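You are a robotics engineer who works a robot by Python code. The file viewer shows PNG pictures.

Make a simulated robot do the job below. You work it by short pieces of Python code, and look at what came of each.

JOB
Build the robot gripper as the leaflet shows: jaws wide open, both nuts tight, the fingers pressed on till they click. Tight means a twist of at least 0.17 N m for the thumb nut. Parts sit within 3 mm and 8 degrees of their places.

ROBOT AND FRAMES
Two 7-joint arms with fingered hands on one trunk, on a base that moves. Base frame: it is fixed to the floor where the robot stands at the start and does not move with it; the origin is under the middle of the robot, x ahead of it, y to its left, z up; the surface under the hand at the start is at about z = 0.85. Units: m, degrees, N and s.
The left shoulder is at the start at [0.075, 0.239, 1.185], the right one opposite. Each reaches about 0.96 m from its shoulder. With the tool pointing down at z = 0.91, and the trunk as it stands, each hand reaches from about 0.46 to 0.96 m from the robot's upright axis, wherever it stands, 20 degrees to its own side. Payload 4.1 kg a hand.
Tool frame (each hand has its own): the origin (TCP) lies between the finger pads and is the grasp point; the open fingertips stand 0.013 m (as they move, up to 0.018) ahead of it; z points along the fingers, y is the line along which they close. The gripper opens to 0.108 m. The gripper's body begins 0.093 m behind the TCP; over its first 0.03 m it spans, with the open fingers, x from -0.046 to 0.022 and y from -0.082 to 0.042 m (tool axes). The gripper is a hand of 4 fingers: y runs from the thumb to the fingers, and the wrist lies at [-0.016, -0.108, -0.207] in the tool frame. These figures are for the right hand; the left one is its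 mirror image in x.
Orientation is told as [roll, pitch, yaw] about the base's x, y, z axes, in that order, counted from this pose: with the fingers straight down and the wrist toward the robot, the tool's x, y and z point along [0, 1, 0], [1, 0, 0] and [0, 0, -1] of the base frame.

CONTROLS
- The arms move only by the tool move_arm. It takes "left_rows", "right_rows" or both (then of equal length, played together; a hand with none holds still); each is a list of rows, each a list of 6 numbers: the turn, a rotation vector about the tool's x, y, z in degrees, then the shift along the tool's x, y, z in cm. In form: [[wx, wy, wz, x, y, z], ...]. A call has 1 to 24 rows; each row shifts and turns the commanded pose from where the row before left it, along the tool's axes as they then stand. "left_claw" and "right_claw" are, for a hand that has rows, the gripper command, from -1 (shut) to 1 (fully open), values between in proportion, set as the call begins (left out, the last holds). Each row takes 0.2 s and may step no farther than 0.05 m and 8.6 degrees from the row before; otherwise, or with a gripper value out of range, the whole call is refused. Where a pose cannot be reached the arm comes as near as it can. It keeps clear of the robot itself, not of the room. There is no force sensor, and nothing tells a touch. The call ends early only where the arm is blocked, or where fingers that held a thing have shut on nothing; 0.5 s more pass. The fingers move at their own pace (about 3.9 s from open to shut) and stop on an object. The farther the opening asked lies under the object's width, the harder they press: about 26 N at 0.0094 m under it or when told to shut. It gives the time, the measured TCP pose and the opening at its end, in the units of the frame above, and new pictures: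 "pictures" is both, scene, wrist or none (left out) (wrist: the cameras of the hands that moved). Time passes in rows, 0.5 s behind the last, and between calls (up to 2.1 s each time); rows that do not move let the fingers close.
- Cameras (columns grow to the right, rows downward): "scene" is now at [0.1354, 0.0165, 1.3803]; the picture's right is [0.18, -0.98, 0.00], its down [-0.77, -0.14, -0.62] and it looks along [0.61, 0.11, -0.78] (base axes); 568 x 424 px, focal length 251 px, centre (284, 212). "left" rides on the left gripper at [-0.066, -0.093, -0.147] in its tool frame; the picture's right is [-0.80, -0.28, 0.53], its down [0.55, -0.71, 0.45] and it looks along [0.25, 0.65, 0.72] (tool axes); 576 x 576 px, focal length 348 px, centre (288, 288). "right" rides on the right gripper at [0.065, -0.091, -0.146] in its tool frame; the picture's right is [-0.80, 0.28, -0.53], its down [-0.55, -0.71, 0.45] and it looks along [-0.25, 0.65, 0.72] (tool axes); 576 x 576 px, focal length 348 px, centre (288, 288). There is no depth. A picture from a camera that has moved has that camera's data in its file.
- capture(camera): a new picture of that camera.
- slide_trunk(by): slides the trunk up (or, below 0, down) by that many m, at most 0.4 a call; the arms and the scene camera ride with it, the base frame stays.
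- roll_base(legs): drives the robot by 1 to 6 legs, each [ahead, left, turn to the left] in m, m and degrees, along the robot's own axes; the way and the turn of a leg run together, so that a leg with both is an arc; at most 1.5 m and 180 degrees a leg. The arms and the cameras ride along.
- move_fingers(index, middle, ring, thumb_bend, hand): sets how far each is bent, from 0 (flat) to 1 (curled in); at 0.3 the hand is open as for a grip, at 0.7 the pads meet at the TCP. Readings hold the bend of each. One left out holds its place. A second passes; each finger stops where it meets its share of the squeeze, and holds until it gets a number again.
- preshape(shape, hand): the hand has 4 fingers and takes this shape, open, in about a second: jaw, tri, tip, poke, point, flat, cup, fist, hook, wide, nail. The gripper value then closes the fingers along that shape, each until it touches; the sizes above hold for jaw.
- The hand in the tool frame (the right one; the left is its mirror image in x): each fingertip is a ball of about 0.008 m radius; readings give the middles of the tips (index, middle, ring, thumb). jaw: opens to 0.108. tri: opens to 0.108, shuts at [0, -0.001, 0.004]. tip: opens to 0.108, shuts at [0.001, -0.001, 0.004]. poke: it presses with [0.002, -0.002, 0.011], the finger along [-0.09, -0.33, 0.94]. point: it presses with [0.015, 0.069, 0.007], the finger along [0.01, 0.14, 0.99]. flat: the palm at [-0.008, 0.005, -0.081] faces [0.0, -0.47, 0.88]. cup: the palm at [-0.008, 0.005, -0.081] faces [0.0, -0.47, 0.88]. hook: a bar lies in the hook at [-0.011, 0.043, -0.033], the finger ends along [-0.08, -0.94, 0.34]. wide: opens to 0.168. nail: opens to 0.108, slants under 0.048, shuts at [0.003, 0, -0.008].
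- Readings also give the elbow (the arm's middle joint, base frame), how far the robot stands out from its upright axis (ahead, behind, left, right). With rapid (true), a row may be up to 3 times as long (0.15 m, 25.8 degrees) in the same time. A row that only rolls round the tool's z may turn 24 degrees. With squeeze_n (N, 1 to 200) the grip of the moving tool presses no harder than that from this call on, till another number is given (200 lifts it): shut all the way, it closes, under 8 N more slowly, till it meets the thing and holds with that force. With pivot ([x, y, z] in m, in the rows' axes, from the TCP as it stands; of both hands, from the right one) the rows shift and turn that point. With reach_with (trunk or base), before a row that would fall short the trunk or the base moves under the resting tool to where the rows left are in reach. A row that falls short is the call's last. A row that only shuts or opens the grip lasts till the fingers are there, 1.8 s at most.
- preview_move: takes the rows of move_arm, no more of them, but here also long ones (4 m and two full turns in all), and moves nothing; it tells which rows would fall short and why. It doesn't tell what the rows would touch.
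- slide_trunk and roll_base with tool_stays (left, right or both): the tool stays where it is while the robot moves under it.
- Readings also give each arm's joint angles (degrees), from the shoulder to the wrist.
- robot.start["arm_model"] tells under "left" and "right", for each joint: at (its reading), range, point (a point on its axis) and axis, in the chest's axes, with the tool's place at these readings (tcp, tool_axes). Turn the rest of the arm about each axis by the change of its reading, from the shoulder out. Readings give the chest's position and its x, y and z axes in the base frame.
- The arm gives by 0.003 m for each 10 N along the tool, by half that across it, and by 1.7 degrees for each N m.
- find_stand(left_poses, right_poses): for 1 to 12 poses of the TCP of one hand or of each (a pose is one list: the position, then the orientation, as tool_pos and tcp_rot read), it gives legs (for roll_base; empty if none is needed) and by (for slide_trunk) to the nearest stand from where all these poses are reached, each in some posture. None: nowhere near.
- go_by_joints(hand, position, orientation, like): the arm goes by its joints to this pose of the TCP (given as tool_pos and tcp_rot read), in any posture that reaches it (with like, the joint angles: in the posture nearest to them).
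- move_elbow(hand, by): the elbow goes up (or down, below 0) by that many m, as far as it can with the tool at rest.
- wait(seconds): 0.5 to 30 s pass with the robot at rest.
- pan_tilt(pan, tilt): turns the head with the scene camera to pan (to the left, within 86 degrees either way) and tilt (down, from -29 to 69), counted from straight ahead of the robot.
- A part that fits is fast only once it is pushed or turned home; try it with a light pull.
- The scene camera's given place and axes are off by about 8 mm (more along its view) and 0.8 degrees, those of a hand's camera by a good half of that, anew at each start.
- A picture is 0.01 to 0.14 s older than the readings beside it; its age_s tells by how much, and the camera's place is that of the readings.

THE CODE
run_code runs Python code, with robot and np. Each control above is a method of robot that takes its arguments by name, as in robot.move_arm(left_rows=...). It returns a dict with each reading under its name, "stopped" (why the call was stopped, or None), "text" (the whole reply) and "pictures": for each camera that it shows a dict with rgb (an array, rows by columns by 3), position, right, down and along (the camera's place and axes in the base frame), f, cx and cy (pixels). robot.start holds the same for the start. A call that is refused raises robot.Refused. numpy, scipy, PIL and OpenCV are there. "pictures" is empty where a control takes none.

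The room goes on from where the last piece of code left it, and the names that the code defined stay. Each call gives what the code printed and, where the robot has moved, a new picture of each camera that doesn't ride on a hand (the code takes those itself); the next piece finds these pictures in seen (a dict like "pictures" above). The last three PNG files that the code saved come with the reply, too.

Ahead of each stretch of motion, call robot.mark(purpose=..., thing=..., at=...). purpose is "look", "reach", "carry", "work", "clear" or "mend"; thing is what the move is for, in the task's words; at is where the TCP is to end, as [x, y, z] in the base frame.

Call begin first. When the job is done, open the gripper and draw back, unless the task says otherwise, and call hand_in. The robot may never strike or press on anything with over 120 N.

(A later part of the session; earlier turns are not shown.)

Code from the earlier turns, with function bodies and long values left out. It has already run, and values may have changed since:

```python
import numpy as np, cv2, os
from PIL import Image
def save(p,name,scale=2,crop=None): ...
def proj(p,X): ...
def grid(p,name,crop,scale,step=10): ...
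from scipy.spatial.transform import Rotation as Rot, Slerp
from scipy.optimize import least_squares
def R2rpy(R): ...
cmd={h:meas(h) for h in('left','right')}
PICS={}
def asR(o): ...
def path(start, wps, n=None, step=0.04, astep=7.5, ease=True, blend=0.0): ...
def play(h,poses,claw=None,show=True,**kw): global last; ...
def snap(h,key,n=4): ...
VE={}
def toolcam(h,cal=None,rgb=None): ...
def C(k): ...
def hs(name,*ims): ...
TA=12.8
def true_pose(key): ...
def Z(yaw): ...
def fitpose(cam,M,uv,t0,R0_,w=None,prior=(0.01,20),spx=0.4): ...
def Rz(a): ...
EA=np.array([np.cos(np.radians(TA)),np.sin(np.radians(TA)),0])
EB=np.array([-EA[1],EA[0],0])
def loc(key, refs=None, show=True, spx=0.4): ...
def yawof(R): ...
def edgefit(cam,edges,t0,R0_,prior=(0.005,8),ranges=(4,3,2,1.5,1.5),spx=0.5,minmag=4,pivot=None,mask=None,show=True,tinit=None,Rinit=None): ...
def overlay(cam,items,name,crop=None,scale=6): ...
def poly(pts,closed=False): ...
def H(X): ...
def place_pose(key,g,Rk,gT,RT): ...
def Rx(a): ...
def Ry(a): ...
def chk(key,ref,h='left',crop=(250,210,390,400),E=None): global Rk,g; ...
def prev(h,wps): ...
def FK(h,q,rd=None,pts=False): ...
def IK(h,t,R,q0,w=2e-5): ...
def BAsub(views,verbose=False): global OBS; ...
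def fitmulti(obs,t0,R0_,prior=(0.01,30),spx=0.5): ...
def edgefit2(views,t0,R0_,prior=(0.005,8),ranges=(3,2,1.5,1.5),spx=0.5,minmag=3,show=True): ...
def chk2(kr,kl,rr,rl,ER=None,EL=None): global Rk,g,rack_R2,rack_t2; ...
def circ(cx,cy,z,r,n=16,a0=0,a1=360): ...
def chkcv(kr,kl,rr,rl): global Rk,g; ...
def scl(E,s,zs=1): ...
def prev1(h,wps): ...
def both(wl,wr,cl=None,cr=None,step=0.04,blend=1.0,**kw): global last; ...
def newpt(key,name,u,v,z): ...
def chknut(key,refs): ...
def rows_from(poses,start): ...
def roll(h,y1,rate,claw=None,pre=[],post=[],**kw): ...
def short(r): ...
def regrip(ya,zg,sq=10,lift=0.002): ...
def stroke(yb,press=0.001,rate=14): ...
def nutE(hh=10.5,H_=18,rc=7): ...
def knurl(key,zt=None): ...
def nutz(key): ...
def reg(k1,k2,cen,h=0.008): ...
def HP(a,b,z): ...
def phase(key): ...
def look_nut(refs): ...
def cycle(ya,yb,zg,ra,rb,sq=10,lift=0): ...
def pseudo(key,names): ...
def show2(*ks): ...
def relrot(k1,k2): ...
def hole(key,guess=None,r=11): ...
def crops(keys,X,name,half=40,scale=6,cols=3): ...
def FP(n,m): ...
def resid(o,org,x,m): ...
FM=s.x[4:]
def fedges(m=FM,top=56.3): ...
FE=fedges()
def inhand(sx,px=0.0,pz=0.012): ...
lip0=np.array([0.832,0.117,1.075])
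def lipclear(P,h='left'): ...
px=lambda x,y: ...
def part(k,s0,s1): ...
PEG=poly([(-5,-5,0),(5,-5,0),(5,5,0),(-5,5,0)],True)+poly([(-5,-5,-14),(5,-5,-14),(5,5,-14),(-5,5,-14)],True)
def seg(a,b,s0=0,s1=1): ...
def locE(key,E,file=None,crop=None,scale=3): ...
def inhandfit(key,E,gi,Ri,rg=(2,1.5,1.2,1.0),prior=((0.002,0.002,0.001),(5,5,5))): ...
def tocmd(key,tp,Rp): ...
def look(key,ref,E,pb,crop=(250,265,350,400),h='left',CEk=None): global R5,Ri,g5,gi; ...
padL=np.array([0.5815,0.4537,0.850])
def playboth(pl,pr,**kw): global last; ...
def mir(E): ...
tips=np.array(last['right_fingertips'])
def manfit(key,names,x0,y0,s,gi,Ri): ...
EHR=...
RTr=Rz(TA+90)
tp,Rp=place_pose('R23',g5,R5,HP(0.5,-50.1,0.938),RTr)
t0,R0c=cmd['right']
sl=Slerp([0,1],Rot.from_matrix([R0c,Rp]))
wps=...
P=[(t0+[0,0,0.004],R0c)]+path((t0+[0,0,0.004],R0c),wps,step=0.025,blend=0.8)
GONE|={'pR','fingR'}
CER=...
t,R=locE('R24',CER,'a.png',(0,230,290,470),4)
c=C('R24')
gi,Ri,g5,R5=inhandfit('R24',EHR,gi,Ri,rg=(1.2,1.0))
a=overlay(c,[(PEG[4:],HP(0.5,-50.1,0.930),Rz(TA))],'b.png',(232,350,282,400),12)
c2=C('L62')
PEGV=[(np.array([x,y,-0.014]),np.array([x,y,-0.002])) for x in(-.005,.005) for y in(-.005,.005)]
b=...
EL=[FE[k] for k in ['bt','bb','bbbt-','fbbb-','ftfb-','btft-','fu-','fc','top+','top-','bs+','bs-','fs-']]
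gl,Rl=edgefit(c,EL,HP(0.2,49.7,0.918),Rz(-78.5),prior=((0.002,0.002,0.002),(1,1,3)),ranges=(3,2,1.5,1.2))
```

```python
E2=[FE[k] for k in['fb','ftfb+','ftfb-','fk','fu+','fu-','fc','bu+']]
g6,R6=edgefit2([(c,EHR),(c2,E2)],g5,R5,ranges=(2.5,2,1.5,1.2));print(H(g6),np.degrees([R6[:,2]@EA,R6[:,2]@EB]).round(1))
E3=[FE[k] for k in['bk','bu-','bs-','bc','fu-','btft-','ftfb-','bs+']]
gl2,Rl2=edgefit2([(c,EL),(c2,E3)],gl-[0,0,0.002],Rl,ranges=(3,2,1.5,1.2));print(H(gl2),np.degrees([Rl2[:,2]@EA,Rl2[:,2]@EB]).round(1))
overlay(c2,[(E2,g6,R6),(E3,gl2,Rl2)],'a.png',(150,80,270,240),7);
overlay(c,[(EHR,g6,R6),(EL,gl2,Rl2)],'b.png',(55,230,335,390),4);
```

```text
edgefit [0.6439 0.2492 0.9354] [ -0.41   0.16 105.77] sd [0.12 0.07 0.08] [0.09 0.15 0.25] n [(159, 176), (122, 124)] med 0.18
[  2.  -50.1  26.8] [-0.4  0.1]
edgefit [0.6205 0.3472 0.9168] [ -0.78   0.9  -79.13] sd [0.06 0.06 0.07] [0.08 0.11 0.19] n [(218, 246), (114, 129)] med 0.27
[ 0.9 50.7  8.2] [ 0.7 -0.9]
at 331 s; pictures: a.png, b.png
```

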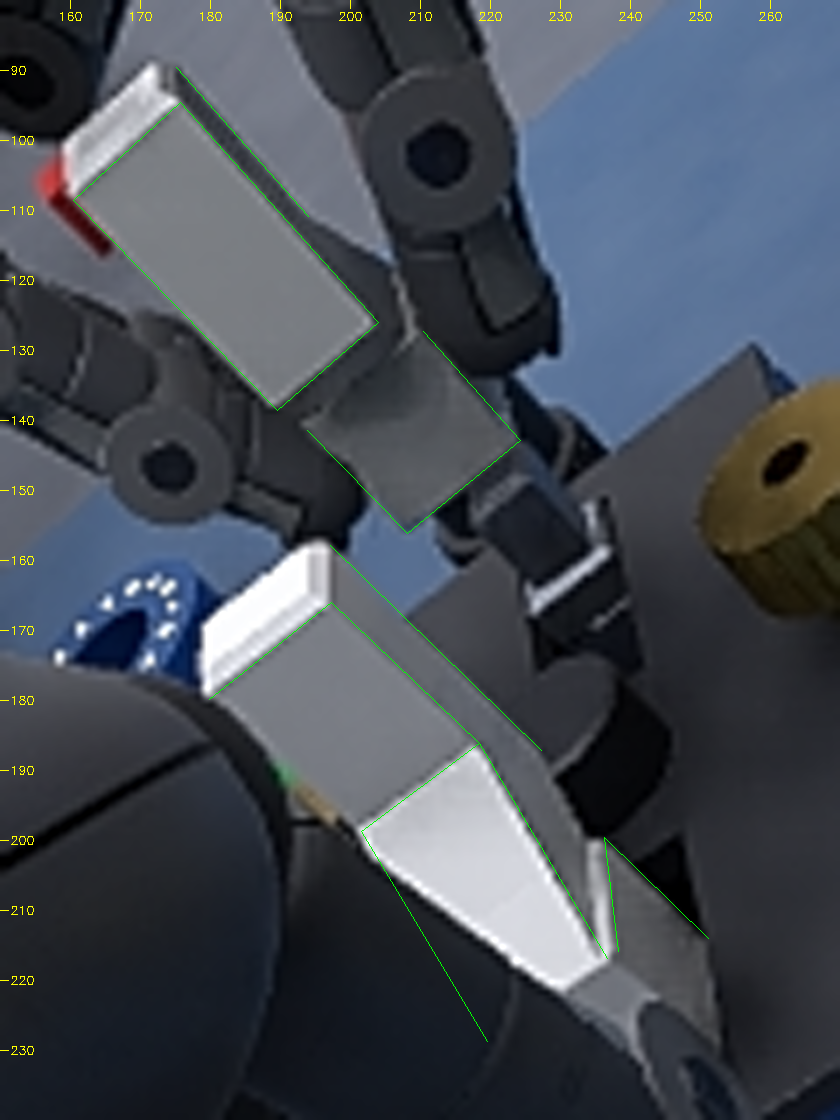

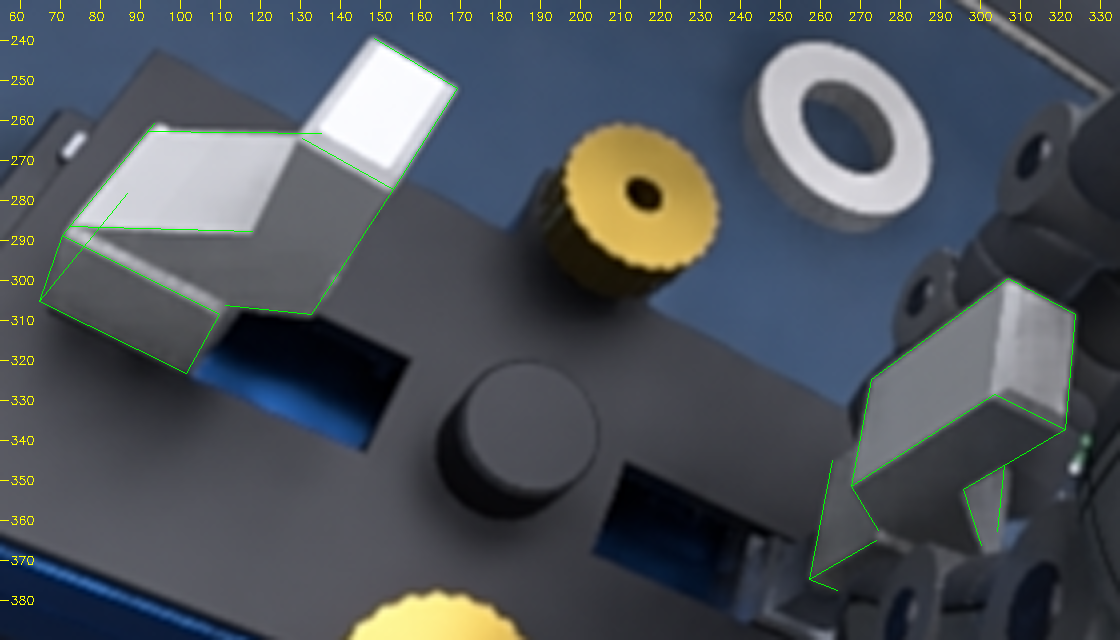

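```python
gm=0.75*g6+0.25*g5;Rm=Slerp([0,1],Rot.from_matrix([R6,R5]))(0.3).as_matrix()
t1,R1=tocmd('R24',*place_pose('R24',gm,Rm,HP(0.5,-50.4,0.933),RTr))
print(t1-cmd['right'][0],R2rpy(R1))
play('right',[(t1,R1)]+[(t1-[0,0,dz],R1) for dz in (0.0015,0.004,0.007,0.010,0.013)])
def look2(key,ref,lkey):
    global gi,Ri,g5,R5,g6,R6
    snap('right',key,8);loc(key,[ref],show=False);locE(key,CER);c=C(key)
    gi,Ri,g5,R5=inhandfit(key,EHR,gi,Ri,rg=(4,3,2,1.5,1.2,1.0))
    snap('left',lkey,8);loc(lkey,['L60'],show=False);c2=C(lkey)
    g6,R6=edgefit2([(c,EHR),(c2,E2)],g5+EA*0.001-[0,0,0.002],R5,ranges=(2.5,2,1.5,1.2));print('2view',H(g6),g6[2].round(4),np.degrees([R6[:,2]@EA,R6[:,2]@EB]).round(1))
    a=overlay(c,[(EHR,g6,R6)],'b.png',(235,280,335,400),6);b=overlay(c2,[(E2,g6,R6)],'b.png',(160,80,260,200),6);hs('b.png',a,b)
pseudo('R24',['boltNR','cNR','cNL','cFL','s-7_17','s8_17','s-7_-17','s8_-17','nutN','nutF'])
pseudo('L60',['boltNL','boltNR','cNL','cNR','nutN','padLa','padLb','padLc','padLd'])
look2('R25','R24','L63')
```

```text
[-0.0009 -0.0008 -0.0029] [-0.932  -1.5411  3.4482]
t=332.5 stopped=None
 right pos [0.6432, 0.2481, 0.9371] rot [-1.1, -1.6, 3.8] gap 0.0123 q [81.7, -0.6, -74.0, 75.3, 38.4, -87.4, 87.7] err(mm) [0.7 1.4 0.2]
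   tips [[0.0088, 0.0129, 0.0053], [-0.009, 0.0146, 0.0041], [-0.0268, -0.0048, -0.0709], [-0.0002, -0.0161, 0.0029]] elbow [0.4435, -0.108, 1.12]
 chest [0.005, 0.0045, 1.1847]
R25 {'boltNR': (-0.4, 0.8, 0.99), 'cNR': (-0.5, 0.5, 0.98), 'cNL': (-3.0, -0.2, 0.99), 'cFL': (-1.5, -1.0, 0.98), 's-7_17': (-1.4, -0.1, 0.98), 's8_17': (-0.9, -0.3, 1.0), 's-7_-17': (-0.4, 0.2, 0.99), 's8_-17': (-0.5, -0.1, 1.0), 'nutN': (-1.3, 0.3, 0.98), 'nutF': (-0.4, -0.6, 0.99)}
edgefit [0.6307 0.2976 0.9088] [-0.07 -0.06 -0.04] sd [0.06 0.03 0.1 ] [0.1  0.11 0.07] n 228 265 med 0.15 dpivot [-0.1  0.   0.2]
R25 pose [0.6424 0.2473 0.9374] [-1.01 -1.48  3.68] minus cmd [-0.1  0.6  0.5]
edgefit [ 0.002  -0.002   0.0147] [-178.91    0.8    -8.61] sd [0.13 0.25 0.36] [0.18 0.11 0.24] n 173 176 med 0.19 dpivot [ 0.  -0.4 -0.2]
part [ -1.2 -49.6] z 0.9226 tilt to a,b [-0.2  0.4] yaw 102.3
L63 {'boltNL': (1.0, 0.1, 0.98), 'boltNR': (0.8, -0.3, 0.98), 'cNL': (1.1, 0.1, 0.97), 'cNR': (0.7, -0.1, 0.98), 'padLa': (1.1, 0.2, 1.0), 'padLb': (1.2, 0.3, 1.0), 'padLc': (1.2, 0.5, 1.0), 'padLd': (1.1, 0.3, 1.0)}
edgefit [0.6421 0.2484 0.9202] [  0.98  -0.45 102.94] sd [0.14 0.07 0.1 ] [0.09 0.17 0.25] n [(151, 175), (110, 114)] med 0.2
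2view [  0.1 -50.5  11.6] 0.9202 [ 1.  -0.5]
at 332 s; pictures: scene, b.png
```

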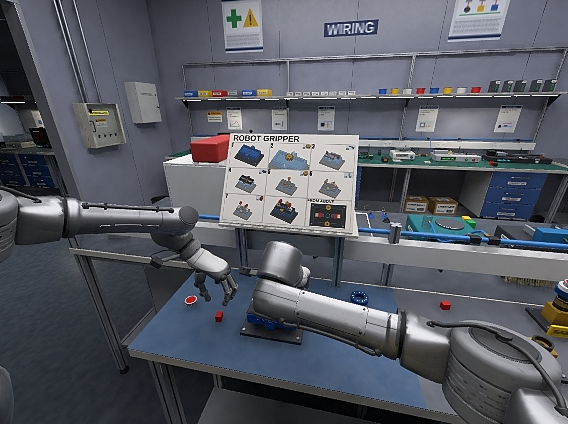

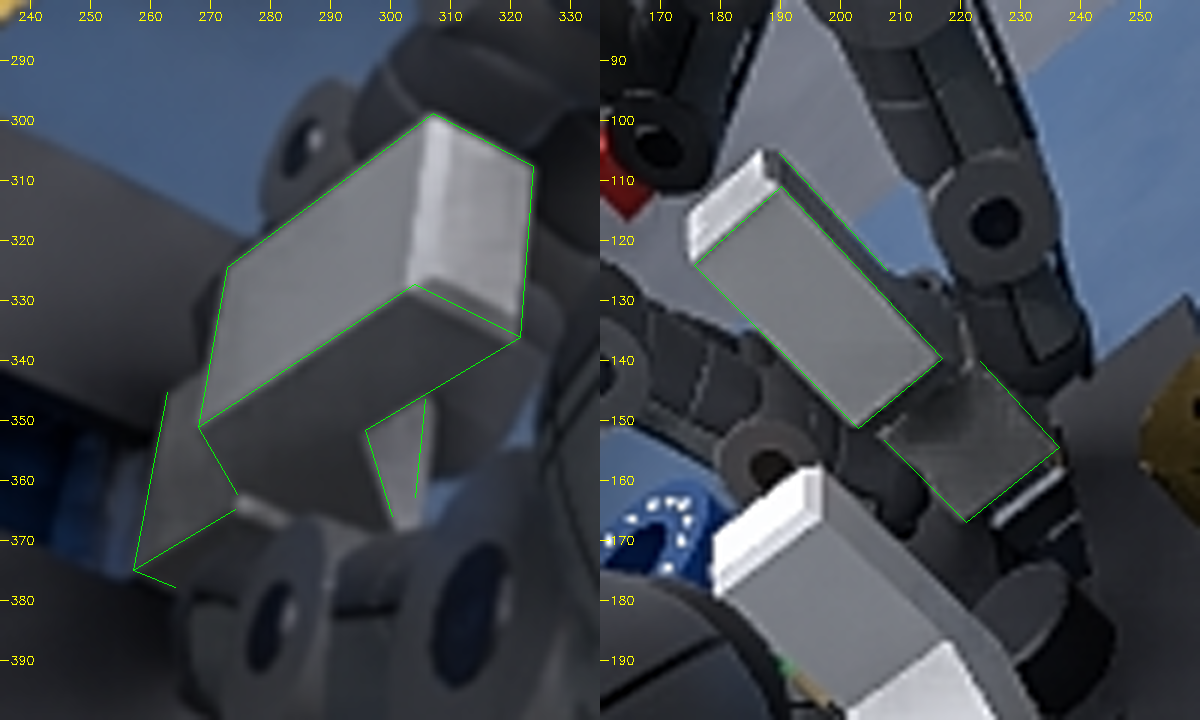

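```python
t1,R1=cmd['right']
robot.mark(purpose='work',thing='right white finger: press on till it clicks',at=[float(x) for x in t1-[0,0,0.005]])
play('right',[(t1-[0,0,dz],R1) for dz in (0.0005,0.002,0.0045,0.007,0.0095,0.0115,0.013)],claw=-1,squeeze_n=25)
look2('R26','R25','L64')
```

```text
t=334.4 stopped=None
 right pos [0.6412, 0.2458, 0.9305] rot [-0.9, -1.9, 3.5] gap 0.0105 q [81.0, -1.0, -74.4, 74.5, 37.5, -86.8, 87.9] err(mm) [-1.3 -0.9  6.6]
   tips [[0.0103, 0.0132, 0.0049], [-0.0113, 0.0089, 0.0015], [-0.0268, -0.0048, -0.0709], [-0.0001, -0.0137, 0.0023]] elbow [0.4414, -0.1069, 1.1119]
 chest [0.003, 0.0021, 1.1853]
R26 {'boltNR': (2.0, 1.2, 0.99), 'cNR': (2.4, 1.5, 0.99), 'cFL': (2.2, 0.9, 0.99), 's8_17': (2.3, 0.9, 1.0), 's-7_-17': (2.2, 1.0, 0.98), 's8_-17': (2.2, 0.9, 1.0), 'nutN': (2.5, 1.8, 0.98), 'nutF': (2.3, 0.7, 0.99)}
edgefit [0.6307 0.2976 0.9087] [ 0.   -0.01 -0.06] sd [0.06 0.03 0.09] [0.09 0.1  0.07] n 225 272 med 0.15 dpivot [-0.1  0.   0.1]
R26 pose [0.6416 0.2466 0.9312] [-0.83 -1.84  3.5 ] minus cmd [-0.9 -0.1  7.4]
edgefit [ 0.003  -0.0009  0.0129] [-178.42    1.74  -10.11] sd [0.13 0.23 0.35] [0.18 0.11 0.25] n 169 177 med 0.18 dpivot [ 1.   1.2 -1.8]
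part [ -0.7 -49.3] z 0.9182 tilt to a,b [-0.1 -0.6] yaw 103.6
L64 {'boltNL': (0.4, -1.0, 0.93), 'boltNR': (0.2, -1.5, 0.94), 'cNL': (0.6, -1.7, 0.94), 'cNR': (0.3, -1.4, 0.98), 'padLa': (0.6, -1.4, 0.99), 'padLb': (0.7, -1.5, 0.98), 'padLc': (0.6, -1.5, 1.0), 'padLd': (0.6, -1.4, 0.99)}
edgefit [0.6419 0.249  0.9167] [  0.94  -1.27 104.01] sd [0.13 0.07 0.09] [0.09 0.16 0.25] n [(154, 178), (107, 112)] med 0.21
2view [  0.  -49.9   8.1] 0.9167 [ 1.  -1.2]
at 334 s; pictures: scene, b.png
```

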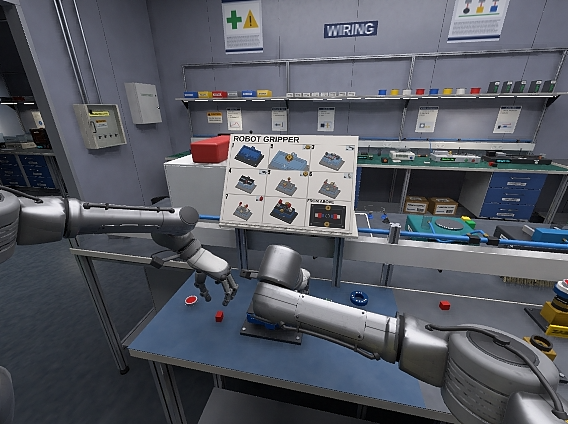

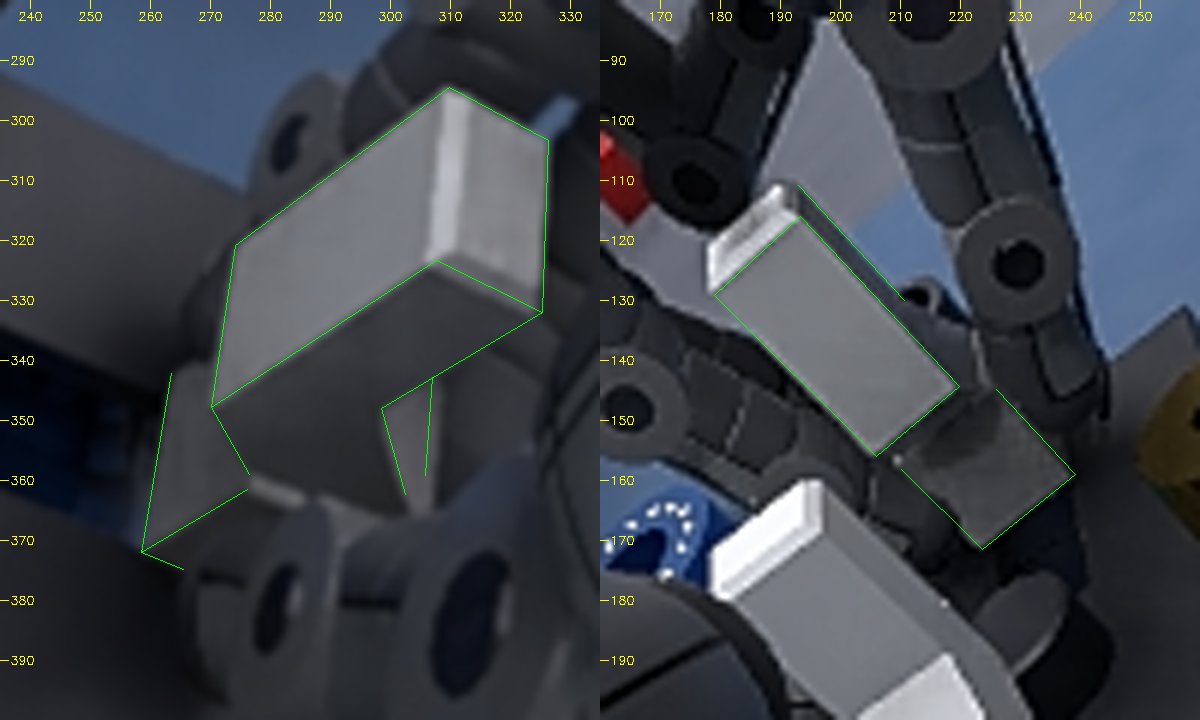

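```python
play('right',[(t1-[0,0,dz],R1) for dz in (0.009,0.005,0.003,0.002)])
look2('R27','R26','L65')
```

```text
t=335.7 stopped=None
 right pos [0.6413, 0.2454, 0.9321] rot [-1.1, -1.6, 3.0] gap 0.0089 q [81.2, -1.0, -74.0, 74.9, 37.7, -87.8, 88.1] err(mm) [-1.2 -1.3 -2.8]
   tips [[0.0125, 0.0116, 0.0042], [-0.009, 0.0088, 0.0019], [-0.0268, -0.0048, -0.0709], [-0.0004, -0.0138, 0.0024]] elbow [0.4453, -0.1038, 1.1163]
 chest [0.0046, 0.003, 1.1844]
R27 {'boltNR': (0.1, 3.3, 0.99), 'cNR': (0.2, 3.0, 0.99), 'cFL': (-1.4, 1.3, 0.99), 's8_17': (-0.8, 1.9, 1.0), 's-7_-17': (-0.3, 2.3, 0.98), 's8_-17': (-0.3, 2.0, 1.0), 'nutN': (-0.9, 2.9, 0.98), 'nutF': (-0.3, 1.4, 1.0)}
edgefit [0.6305 0.2977 0.9091] [-0.1   0.02 -0.05] sd [0.06 0.03 0.09] [0.09 0.11 0.07] n 226 272 med 0.14 dpivot [-0.3  0.1  0.5]
R27 pose [0.6423 0.2461 0.9332] [-1.01 -1.52  2.99] minus cmd [-0.2 -0.6 -1.7]
edgefit [ 0.0042 -0.002   0.0135] [-177.62    1.66  -11.65] sd [0.12 0.24 0.34] [0.17 0.11 0.25] n 169 180 med 0.13 dpivot [ 1.2 -1.2  0.6]
part [ -1.2 -48.6] z 0.9196 tilt to a,b [ 1.1 -0.3] yaw 104.6
L65 {'boltNL': (-1.0, -0.3, 0.96), 'boltNR': (-1.0, -0.6, 0.95), 'cNL': (-0.9, -0.4, 0.96), 'cNR': (-0.9, -0.3, 0.97), 'padLa': (-0.9, -0.3, 0.99), 'padLb': (-1.3, -0.4, 0.97), 'padLc': (-1.0, -0.4, 1.0), 'padLd': (-0.8, -0.4, 0.99)}
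edgefit [0.6422 0.2493 0.917 ] [  2.17  -1.32 105.54] sd [0.14 0.07 0.1 ] [0.09 0.17 0.26] n [(152, 179), (106, 113)] med 0.18
2view [  0.5 -49.6   8.4] 0.917 [ 2.2 -1.2]
at 336 s; pictures: scene, b.png
```

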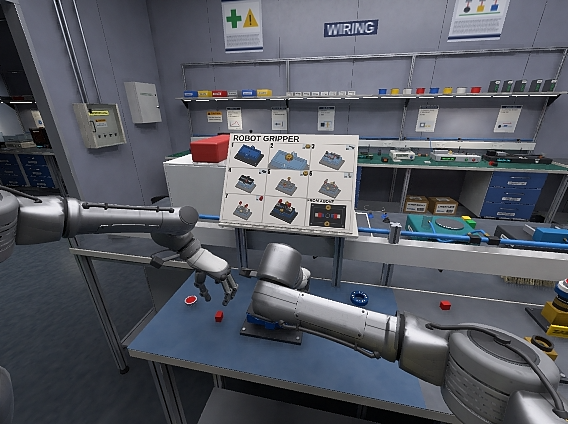

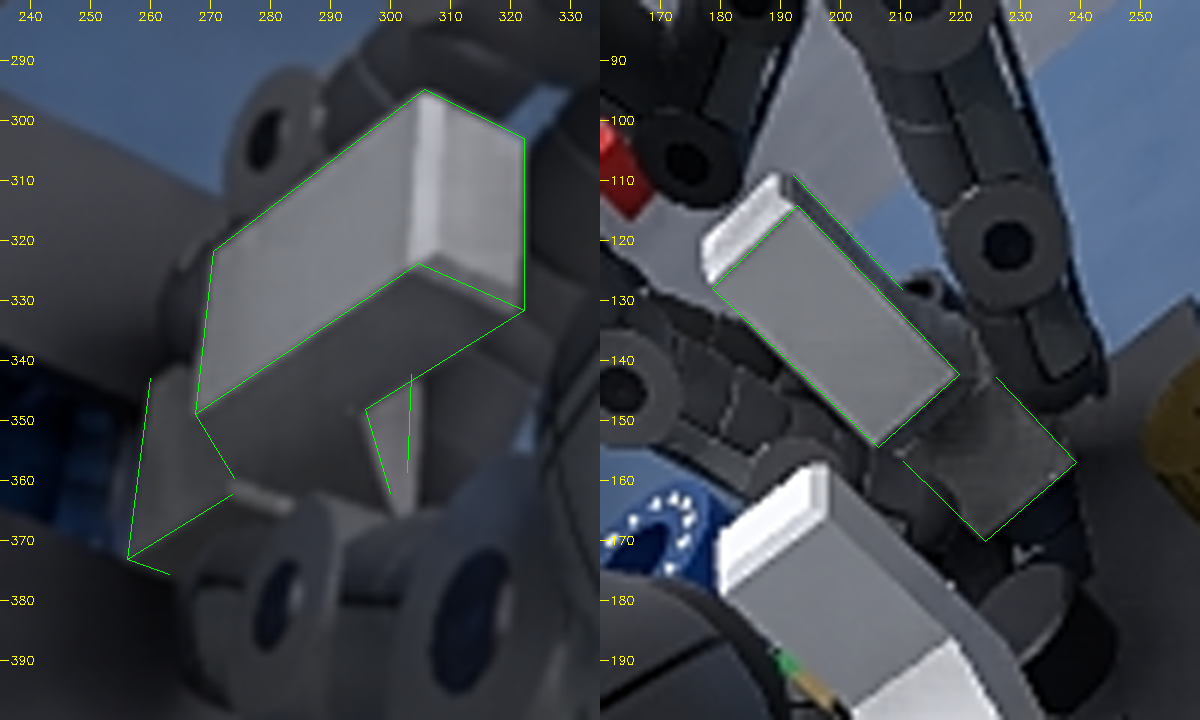

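```python
o1=crops(['L60','L54','L10'],padL+[0,0,0.01],'a.png',half=28,scale=8)
o2=crops(['R1','R15','L26','L40','L60','R2'],[0.901,-0.153,0.86],'b.png',half=28,scale=8)
print(o1,o2)
```

```text
{'L60': (np.float64(298.31534827243075), np.float64(339.06773816885635), np.float64(6.201492130212531)), 'L54': (np.float64(97.54163519279196), np.float64(443.4103924163599), np.float64(6.927512535444485)), 'L10': (np.float64(130.07924965182323), np.float64(460.3875675633065), np.float64(4.935250209277623))} {'R1': (np.float64(260.76859057150455), np.float64(289.86325736421213), np.float64(12.472911830509704)), 'R15': (np.float64(188.83886073825136), np.float64(248.70336154996673), np.float64(10.543848205018158)), 'L26': (np.float64(256.8640247913296), np.float64(8.367333749134083), np.float64(9.22795686709262)), 'L40': (np.float64(256.88333143943805), np.float64(62.5382472385329), np.float64(9.55366969954325)), 'L60': (np.float64(126.66804465845532), np.float64(72.30552994239504), np.float64(18.596280376346908)), 'R2': (np.float64(183.07503213674488), np.float64(297.88246722210835), np.float64(7.198613409824691))}
at 336 s; pictures: a.png, b.png
```

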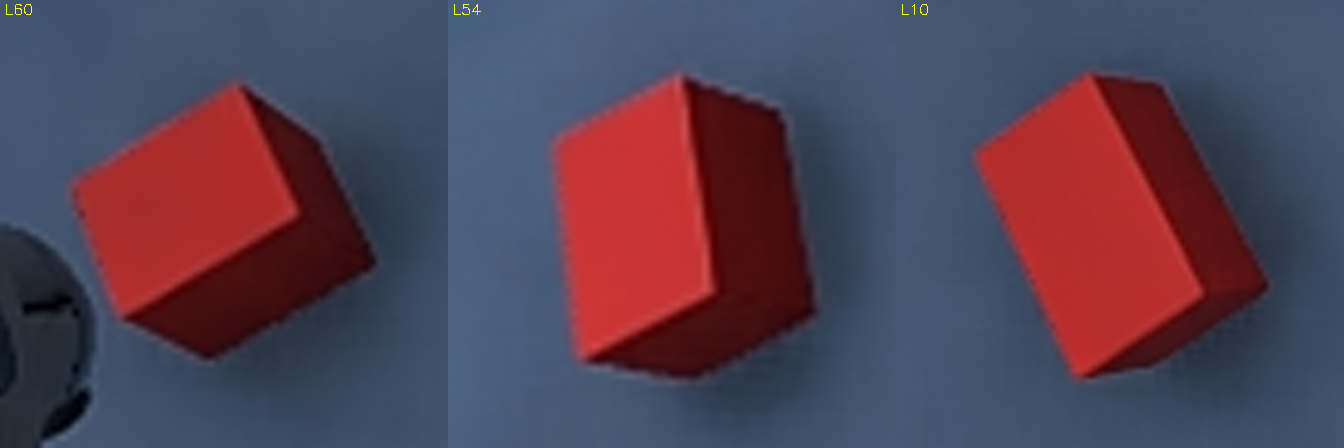

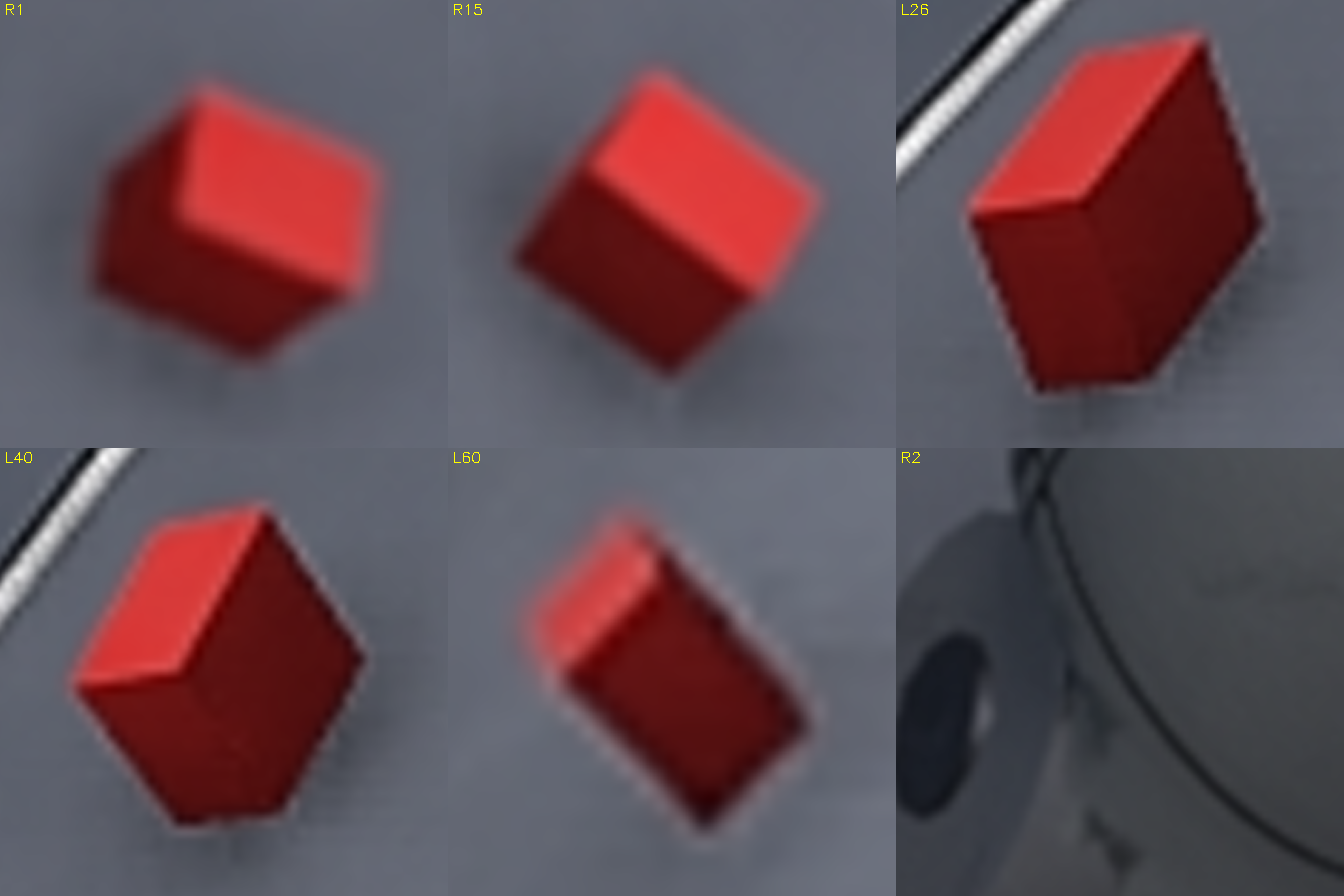

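```python
def uvs(o,k,pts): x0,y0,s=o[k];return np.array([(x0+x/s,y0+y/s) for x,y in pts])
obsL={'L60':([(68,186),(241,79),(300,214),(121,320)],[(322,135),(378,265),(210,361)]),'L54':([(551,143),(685,71),(716,292),(581,362)],[(784,108),(818,312),(693,381)]),'L10':([(973,154),(1092,71),(1204,294),(1078,380)],[(1164,85),(1270,287),(1152,366)])}
obsR={'R1':([(203,76),(384,160),(362,298),(178,219)],[(108,172),(90,290),(255,365)]),'R15':([(654,64),(826,194),(760,301),(589,168)],[(510,260),(671,383)]),'L26':([(1086,52),(1205,30),(1085,200),(965,214)],[(1267,224),(1150,380),(1036,394)]),'L40':([(157,523),(264,503),(181,673),(70,686)],[(366,658),(282,813),(177,828)])}
def corners(d,z): return np.array([(sx*d[0]/2,sy*d[1]/2,z) for sx,sy in((1,1),(-1,1),(-1,-1),(1,-1))])
def resid(x):
    out=[];d=x[:3]/1000
    for o,obs,p in((o1,obsL,x[3:7]),(o2,obsR,x[7:11])):
        for k,(top,bot) in obs.items():
            c=C(k);e=[]
            for pts,z in((top,d[2]),(bot,0)):
                U=proj(c,p[:3]/1000+corners(d,z)@Rz(p[3]).T)
                for u in uvs(o,k,pts): e.append((U-u)[np.argmin(np.linalg.norm(U-u,axis=1))])
            e=np.array(e);m=e.mean(0);out+=[(e-m).ravel()/0.3,m/0.6]
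    return np.concatenate(out)
s=least_squares(resid,[22,16.5,20,581.5,453.7,850,18.5,901,-153,850,100]);print(s.x.round(2),np.abs(s.fun).max())
PD=s.x[:3]/1000;pLg=s.x[3:6]/1000;pLy=s.x[6];pRg=s.x[7:10]/1000;pRy=s.x[10]
```

```text
[  22.21   16.32   20.52  581.87  453.6   848.34   18.62  900.   -152.92  850.51  116.27] 2.3491493522240736
at 336 s; pictures: none, as the robot has not moved
```

```python
PD=np.array([0.0222,0.0163,0.0202])
def boxE(cam,g,R,d=PD):
    # edges of the faces turned to the camera
    cp=R.T@(cam['position']-g);V=lambda s:np.array([s[0]*d[0]/2,s[1]*d[1]/2,(s[2]+1)*d[2]/2]);E={}
    for ax in range(3):
        o=[i for i in range(3) if i!=ax]
        for s1 in(-1,1):
            for s2 in(-1,1):
                s=np.zeros(3);s[o[0]]=s1;s[o[1]]=s2;m=V(s)
                if (cp-m)[o[0]]*s1>0 or (cp-m)[o[1]]*s2>0:
                    a=s.copy();a[ax]=-1;b=s.copy();b[ax]=1;E[tuple(int(v) for v in s)]=(V(a),V(b))
    return E
c=C('L65');Ep=boxE(c,pLg,Rz(pLy));print(list(Ep))
gp,Rp_=edgefit(c,list(Ep.values()),np.r_[pLg[:2],0.8495],Rz(pLy),prior=((0.002,0.002,0.0005),(0.2,0.2,2)),ranges=(2,1.5,1.2))
yl=np.degrees(np.arctan2(Rp_[1,0],Rp_[0,0]))-90
tqL,RqL=tocmd('L65',gp+[0,0,0.012]-Z(yl)@[0.0002,-0.0012,0.004],Z(yl));print(tqL,R2rpy(RqL))
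yr=pRy-90;hovR=np.r_[pRg[:2],0.915]
tn=t1-[0,0,0.0045]-EB*0.001
wr=[(tn-EB*0.035+[0,0,0.018],R1),((0.70,0.10,0.975),Z(10)),((0.80,-0.06,0.965),Z(18)),(hovR+[-0.005,0.005,0.015],Z(yr)),(hovR,Z(yr))]
pr=path((tn,R1),wr,blend=0.7,step=0.036);print(len(pr),lipclear(pr,'right'))
for t,R in pr: 
    w=t+R@[0.077,-0.122,-0.179];k=t+R@[0,0.025,-0.095];print(H(t),H(w)-H(lip0),H(k)-H(lip0))
prev('right',wr+[(np.r_[pRg[:2],0.866],Z(yr)),((0.85,-0.14,0.95),Z(yr)),((0.68,0.02,1.0),Z(70)),(HP(0,-37,1.0),Z(102.8)),(HP(0,-37,0.965),Z(102.8))])
prev('left',[(tqL,RqL),(tqL+[0,0,0.13],RqL),(HP(0,37,1.0),Z(-79)),(HP(0,37,0.965),Z(-79))])
```

```text
[(0, -1, 1), (0, 1, -1), (0, 1, 1), (-1, 0, -1), (-1, 0, 1), (1, 0, 1), (-1, -1, 0), (-1, 1, 0), (1, 1, 0)]
edgefit [0.5818 0.4536 0.8494] [ 0.04  0.02 18.77] sd [0.18 0.15 0.39] [0.17 0.17 0.39] n 113 120 med 0.1 dpivot [-0.1 -0.  -0.1]
[0.5816 0.4525 0.8644] [ -0.3013   0.0164 -71.1503]
15 [ 0.113  0.107  0.099  0.091  0.082  0.071  0.06   0.047  0.035  0.022  0.008  0.002  0.004 -0.015 -0.016]
[  0.1 -69.2  32. ] [-268.2  250.9   40. ] [-133.7  149.3  -38.8]
[   3.2 -102.4   44.2] [-265.9  215.8   52.8] [-130.3  116.3  -26.6]
[   9.7 -136.9   51.8] [-261.3  176.6   61.6] [-123.1   82.   -19.3]
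[  16.5 -171.5   58.9] [-256.2  137.2   70.1] [-115.5   47.7  -12.3]
[  24.1 -206.    64.5] [-250.1   97.9   77. ] [-107.1   13.5   -6.9]
[  34.8 -240.    64.6] [-241.5   60.6   77.2] [-96.4 -19.9  -6.8]
[  46.6 -273.9   62.7] [-231.8   23.4   75.3] [-84.6 -53.2  -8.7]
[  58.5 -307.9   60.8] [-221.9  -13.8   73.4] [-72.8 -86.4 -10.6]
[  70.3 -341.8   58.9] [-212.   -51.    71.5] [ -61.  -119.7  -12.5]
[  82.6 -375.3   56.5] [-201.5  -87.9   69.1] [ -48.6 -152.6  -14.9]
[  99.3 -406.    49.9] [-187.1 -123.1   62.5] [ -32.1 -182.3  -21.5]
[ 118.9 -434.6   40.5] [-169.8 -156.8   53.1] [ -12.6 -210.   -30.9]
[ 138.5 -463.3   31.2] [-152.3 -190.6   43.8] [   6.9 -237.7  -40.2]
[ 156.8 -490.    19. ] [-135.9 -222.6   31.6] [  24.9 -263.5  -52.4]
[ 162.7 -499.     6.4] [-130.1 -231.8   19. ] [  30.8 -272.5  -65. ]
every row is in reach
right fingertips at the last pose, as now bent (base frame): [[0.624, 0.271, 0.96], [0.646, 0.273, 0.963], [0.667, 0.264, 1.036], [0.643, 0.249, 0.962]]
every row is in reach
left fingertips at the last pose, as now bent (base frame): [[0.618, 0.307, 0.962], [0.636, 0.31, 0.962], [0.646, 0.347, 1.026], [0.619, 0.361, 0.963]]
at 336 s; pictures: scene
```

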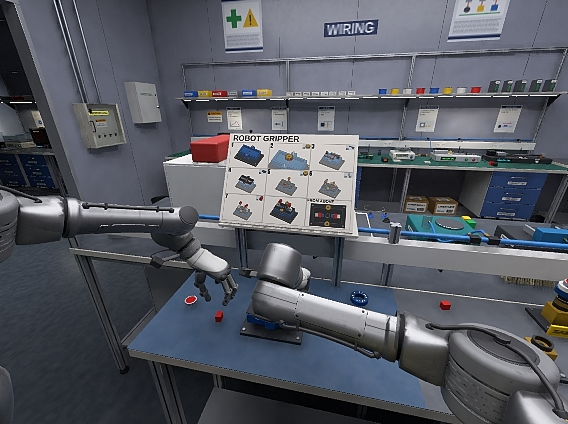

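```python
ims=[]
for k in ['L26','R1','R15','L60']:
    c=C(k);im=c['rgb'].copy()
    for x,z,col in[(1.0,1.0,(0,255,0)),(0.96,1.0,(255,255,0)),(1.0,0.92,(255,0,255))]:
        for y in np.arange(-0.5,0.2,0.02):
            X=np.array([x,y,z])
            if (X-c['position'])@c['along']>0.05:
                u,v=proj(c,X);cv2.circle(im,(int(u),int(v)),2,col,-1)
    ims.append(im)
Image.fromarray(np.vstack([np.hstack(ims[:2]),np.hstack(ims[2:])])).save('b.png')
```

```text
at 336 s; pictures: b.png
```

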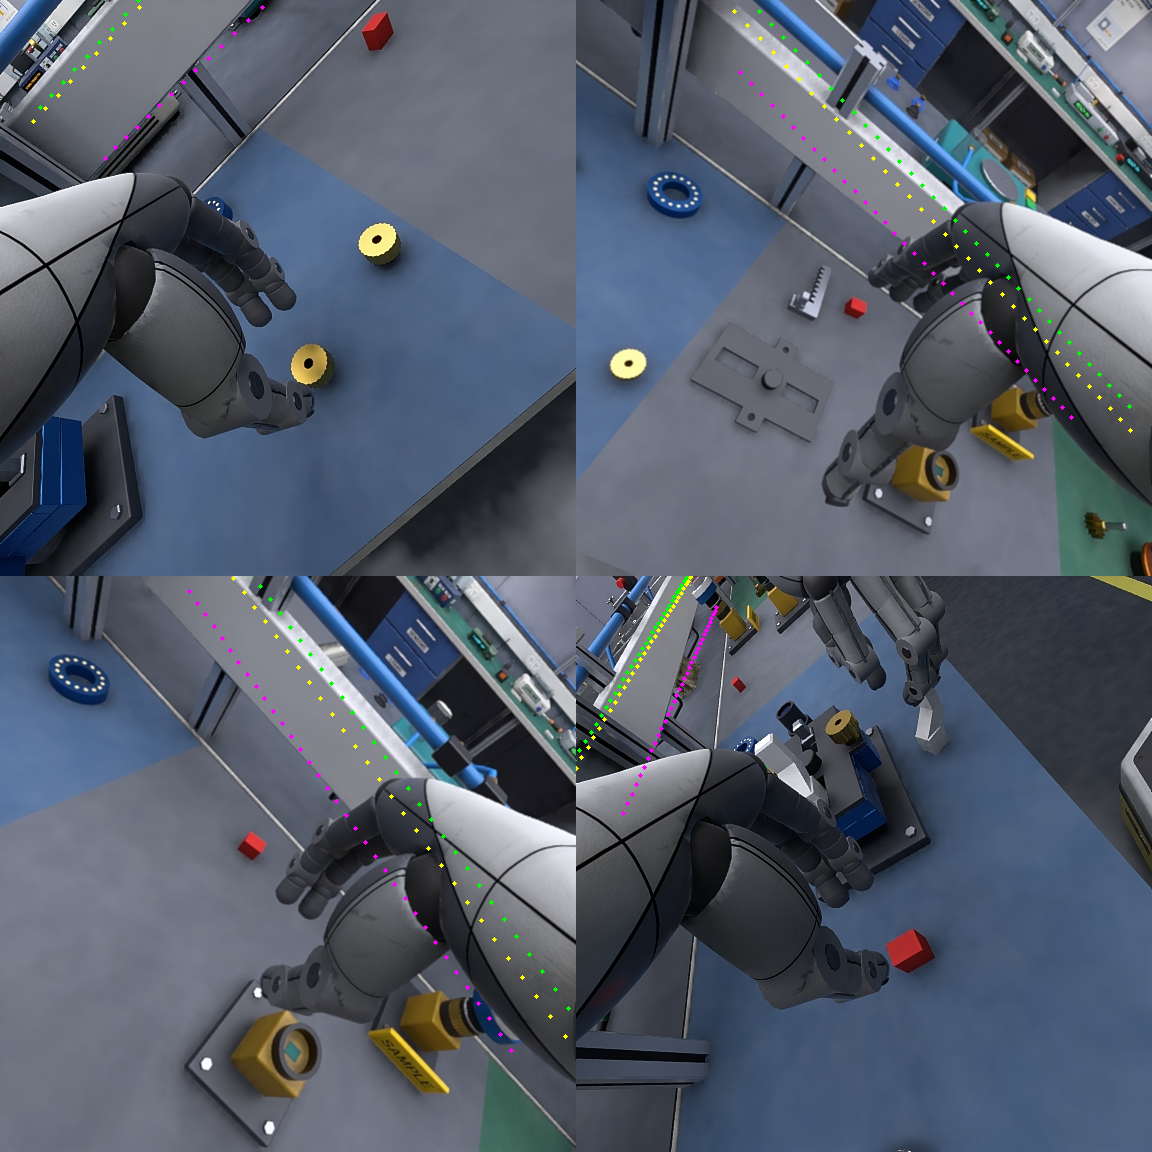

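```python
def line3(ls,y):
    A=[];b=[]
    for k,p,q in ls:
        c=C(k);f=lambda p:c['along']+(p[0]-288)/c['f']*c['right']+(p[1]-288)/c['f']*c['down']
        n=np.cross(f(p),f(q));n/=np.linalg.norm(n);A.append(n[[0,2]]);b.append(n@c['position']-n[1]*y)
    x=np.linalg.lstsq(np.array(A),np.array(b),rcond=None)[0];return x.round(3),(np.array(A)@x-b).round(3)
for y in(-0.05,-0.15):
    print('top',line3([('L26',(10,125),(115,0)),('R15',(230,0),(395,195)),('L60',(20,130),(105,0))],y))
    print('low',line3([('L26',(95,175),(252,0)),('R15',(150,5),(345,230)),('L60',(80,168),(120,20))],y))
```

```text
top (array([0.933, 1.019]), array([ 0.,  0., -0.]))
low (array([0.953, 0.943]), array([-0.001, -0.001,  0.002]))
top (array([0.95 , 1.019]), array([ 0.002,  0.   , -0.002]))
low (array([0.967, 0.946]), array([-0.002, -0.001,  0.003]))
at 336 s; pictures: none, as the robot has not moved
```

```python
grid(C('L26'),'a.png',(0,0,300,200),4,20);grid(C('R15'),'b.png',(120,0,420,260),4,20)
ims=[]
for k in ['R2','R9','R3','L40']:
    t,R=true_pose(k);print(k,t,R2rpy(R).round(0));ims.append(PICS[k]['rgb'])
Image.fromarray(np.vstack([np.hstack(ims[:2]),np.hstack(ims[2:])])).save('c.png')
```

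```text
R2 [ 0.844  -0.0981  0.9155] [-0.  0. 23.]
R9 [ 0.7516 -0.1344  0.8974] [ 0.  0. 50.]
R3 [ 0.8454 -0.0962  0.8788] [-0. -0. 23.]
L40 [ 0.6761 -0.0358  0.8994] [  0.   0. -14.]
at 336 s; pictures: a.png, b.png, c.png
```

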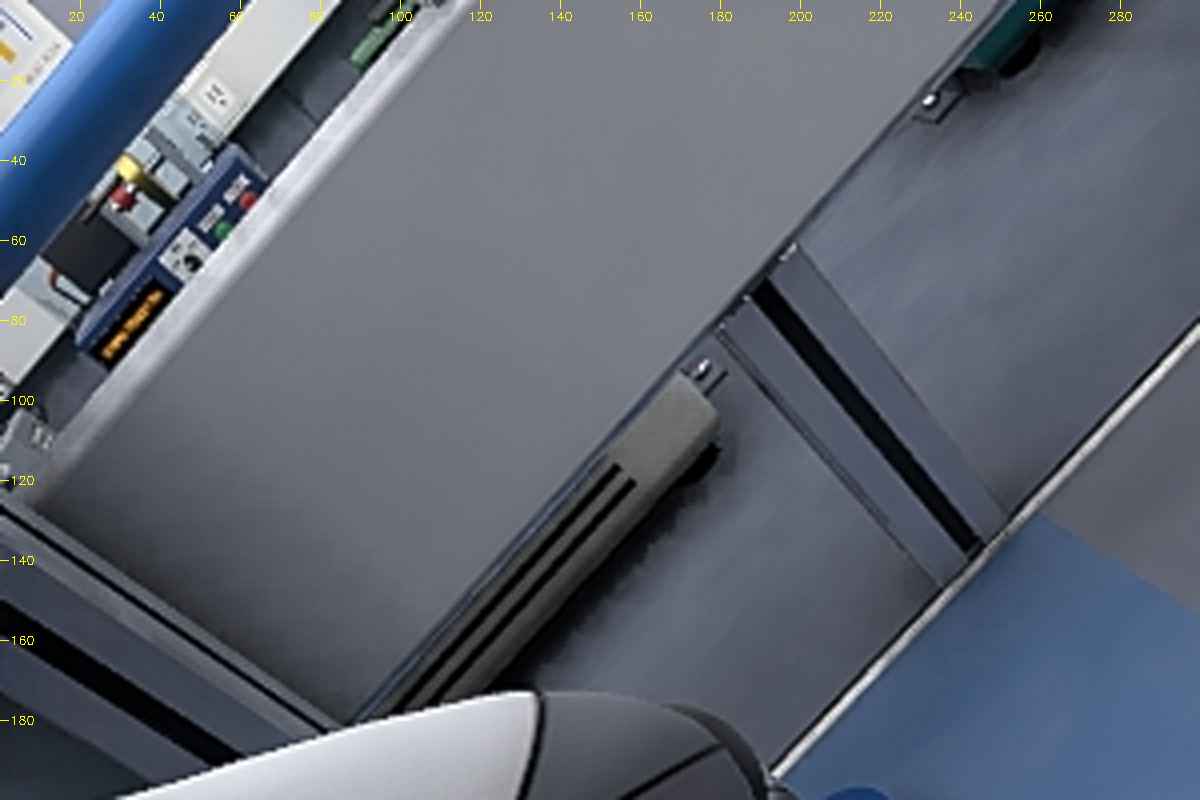

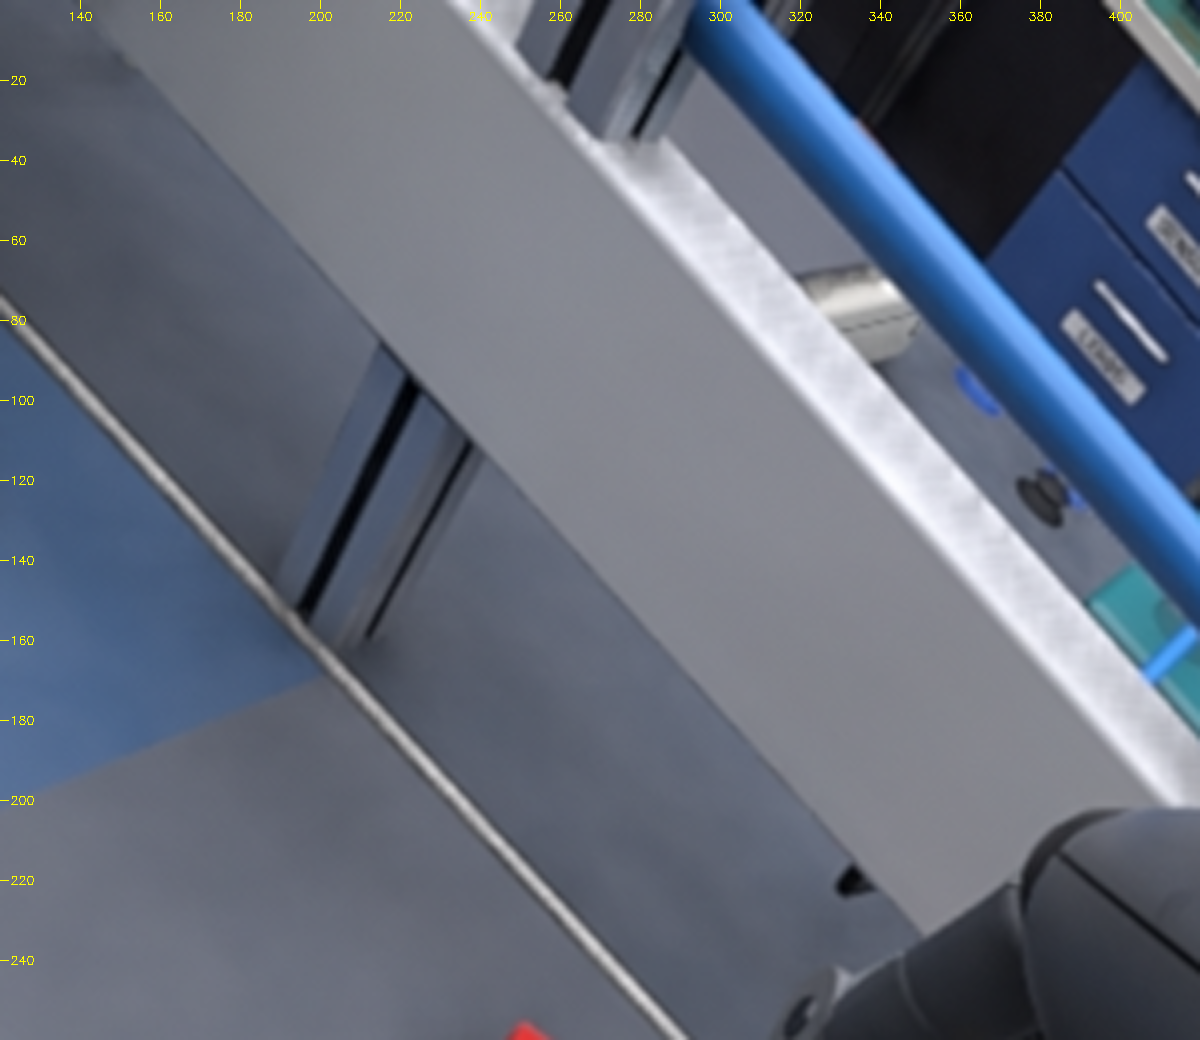

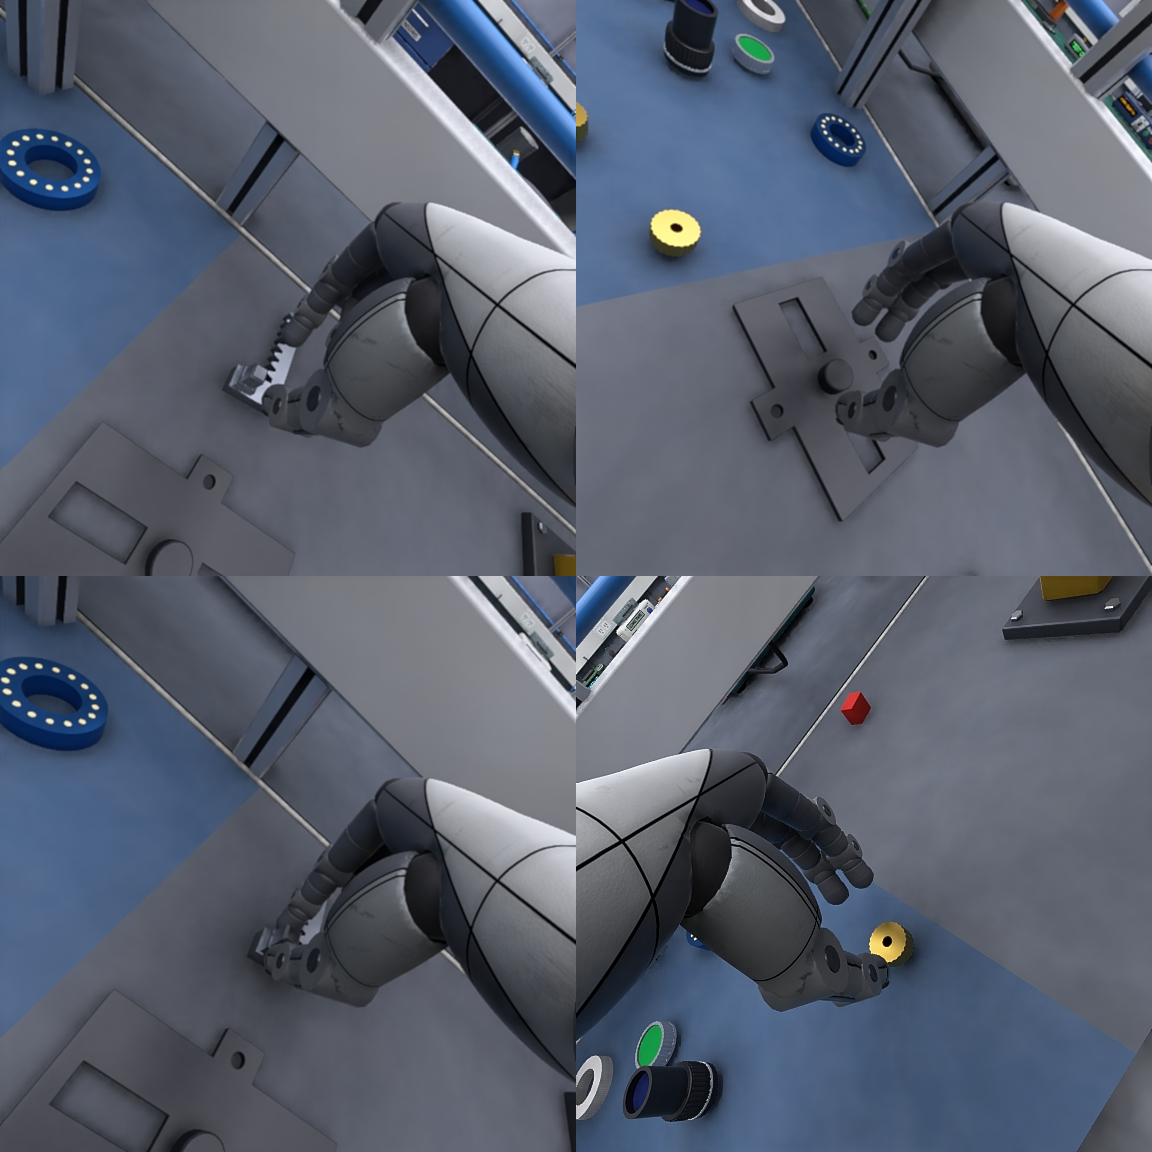

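```python
for y in(0.0,-0.05,-0.153):
    print(y,'top',line3([('L26',(40/4,508/4),(478/4,0)),('R15',(120+440/4,0),(120+1160/4,806/4)),('R2',(326,0),(565,250)),('R3',(446,0),(576,146))],y))
    print(y,'low',line3([('L26',(345/4,725/4),(1005/4,0)),('R15',(120+140/4,65/4),(120+925/4,935/4)),('R2',(145,0),(372,220)),('R3',(218,0),(418,203))],y))
    print(y,'table',line3([('L26',(775/4,775/4),(1200/4,335/4)),('R15',(120,310/4),(120+672/4,1040/4))],y))
```

```text
0.0 top (array([0.937, 1.016]), array([-0.   , -0.   ,  0.001, -0.   ]))
0.0 low (array([0.942, 0.941]), array([ 0.001,  0.   ,  0.001, -0.001]))
0.0 table (array([0.933, 0.851]), array([0., 0.]))
-0.05 top (array([0.948, 1.016]), array([-0.001, -0.   ,  0.001,  0.   ]))
-0.05 low (array([0.953, 0.941]), array([ 0.001, -0.   ,  0.001, -0.002]))
-0.05 table (array([0.945, 0.851]), array([0., 0.]))
-0.153 top (array([0.972, 1.017]), array([-0.001, -0.001,  0.002,  0.   ]))
-0.153 low (array([0.977, 0.941]), array([ 0.001, -0.   ,  0.001, -0.002]))
-0.153 table (array([0.969, 0.85 ]), array([-0.,  0.]))
at 336 s; pictures: none, as the robot has not moved
```

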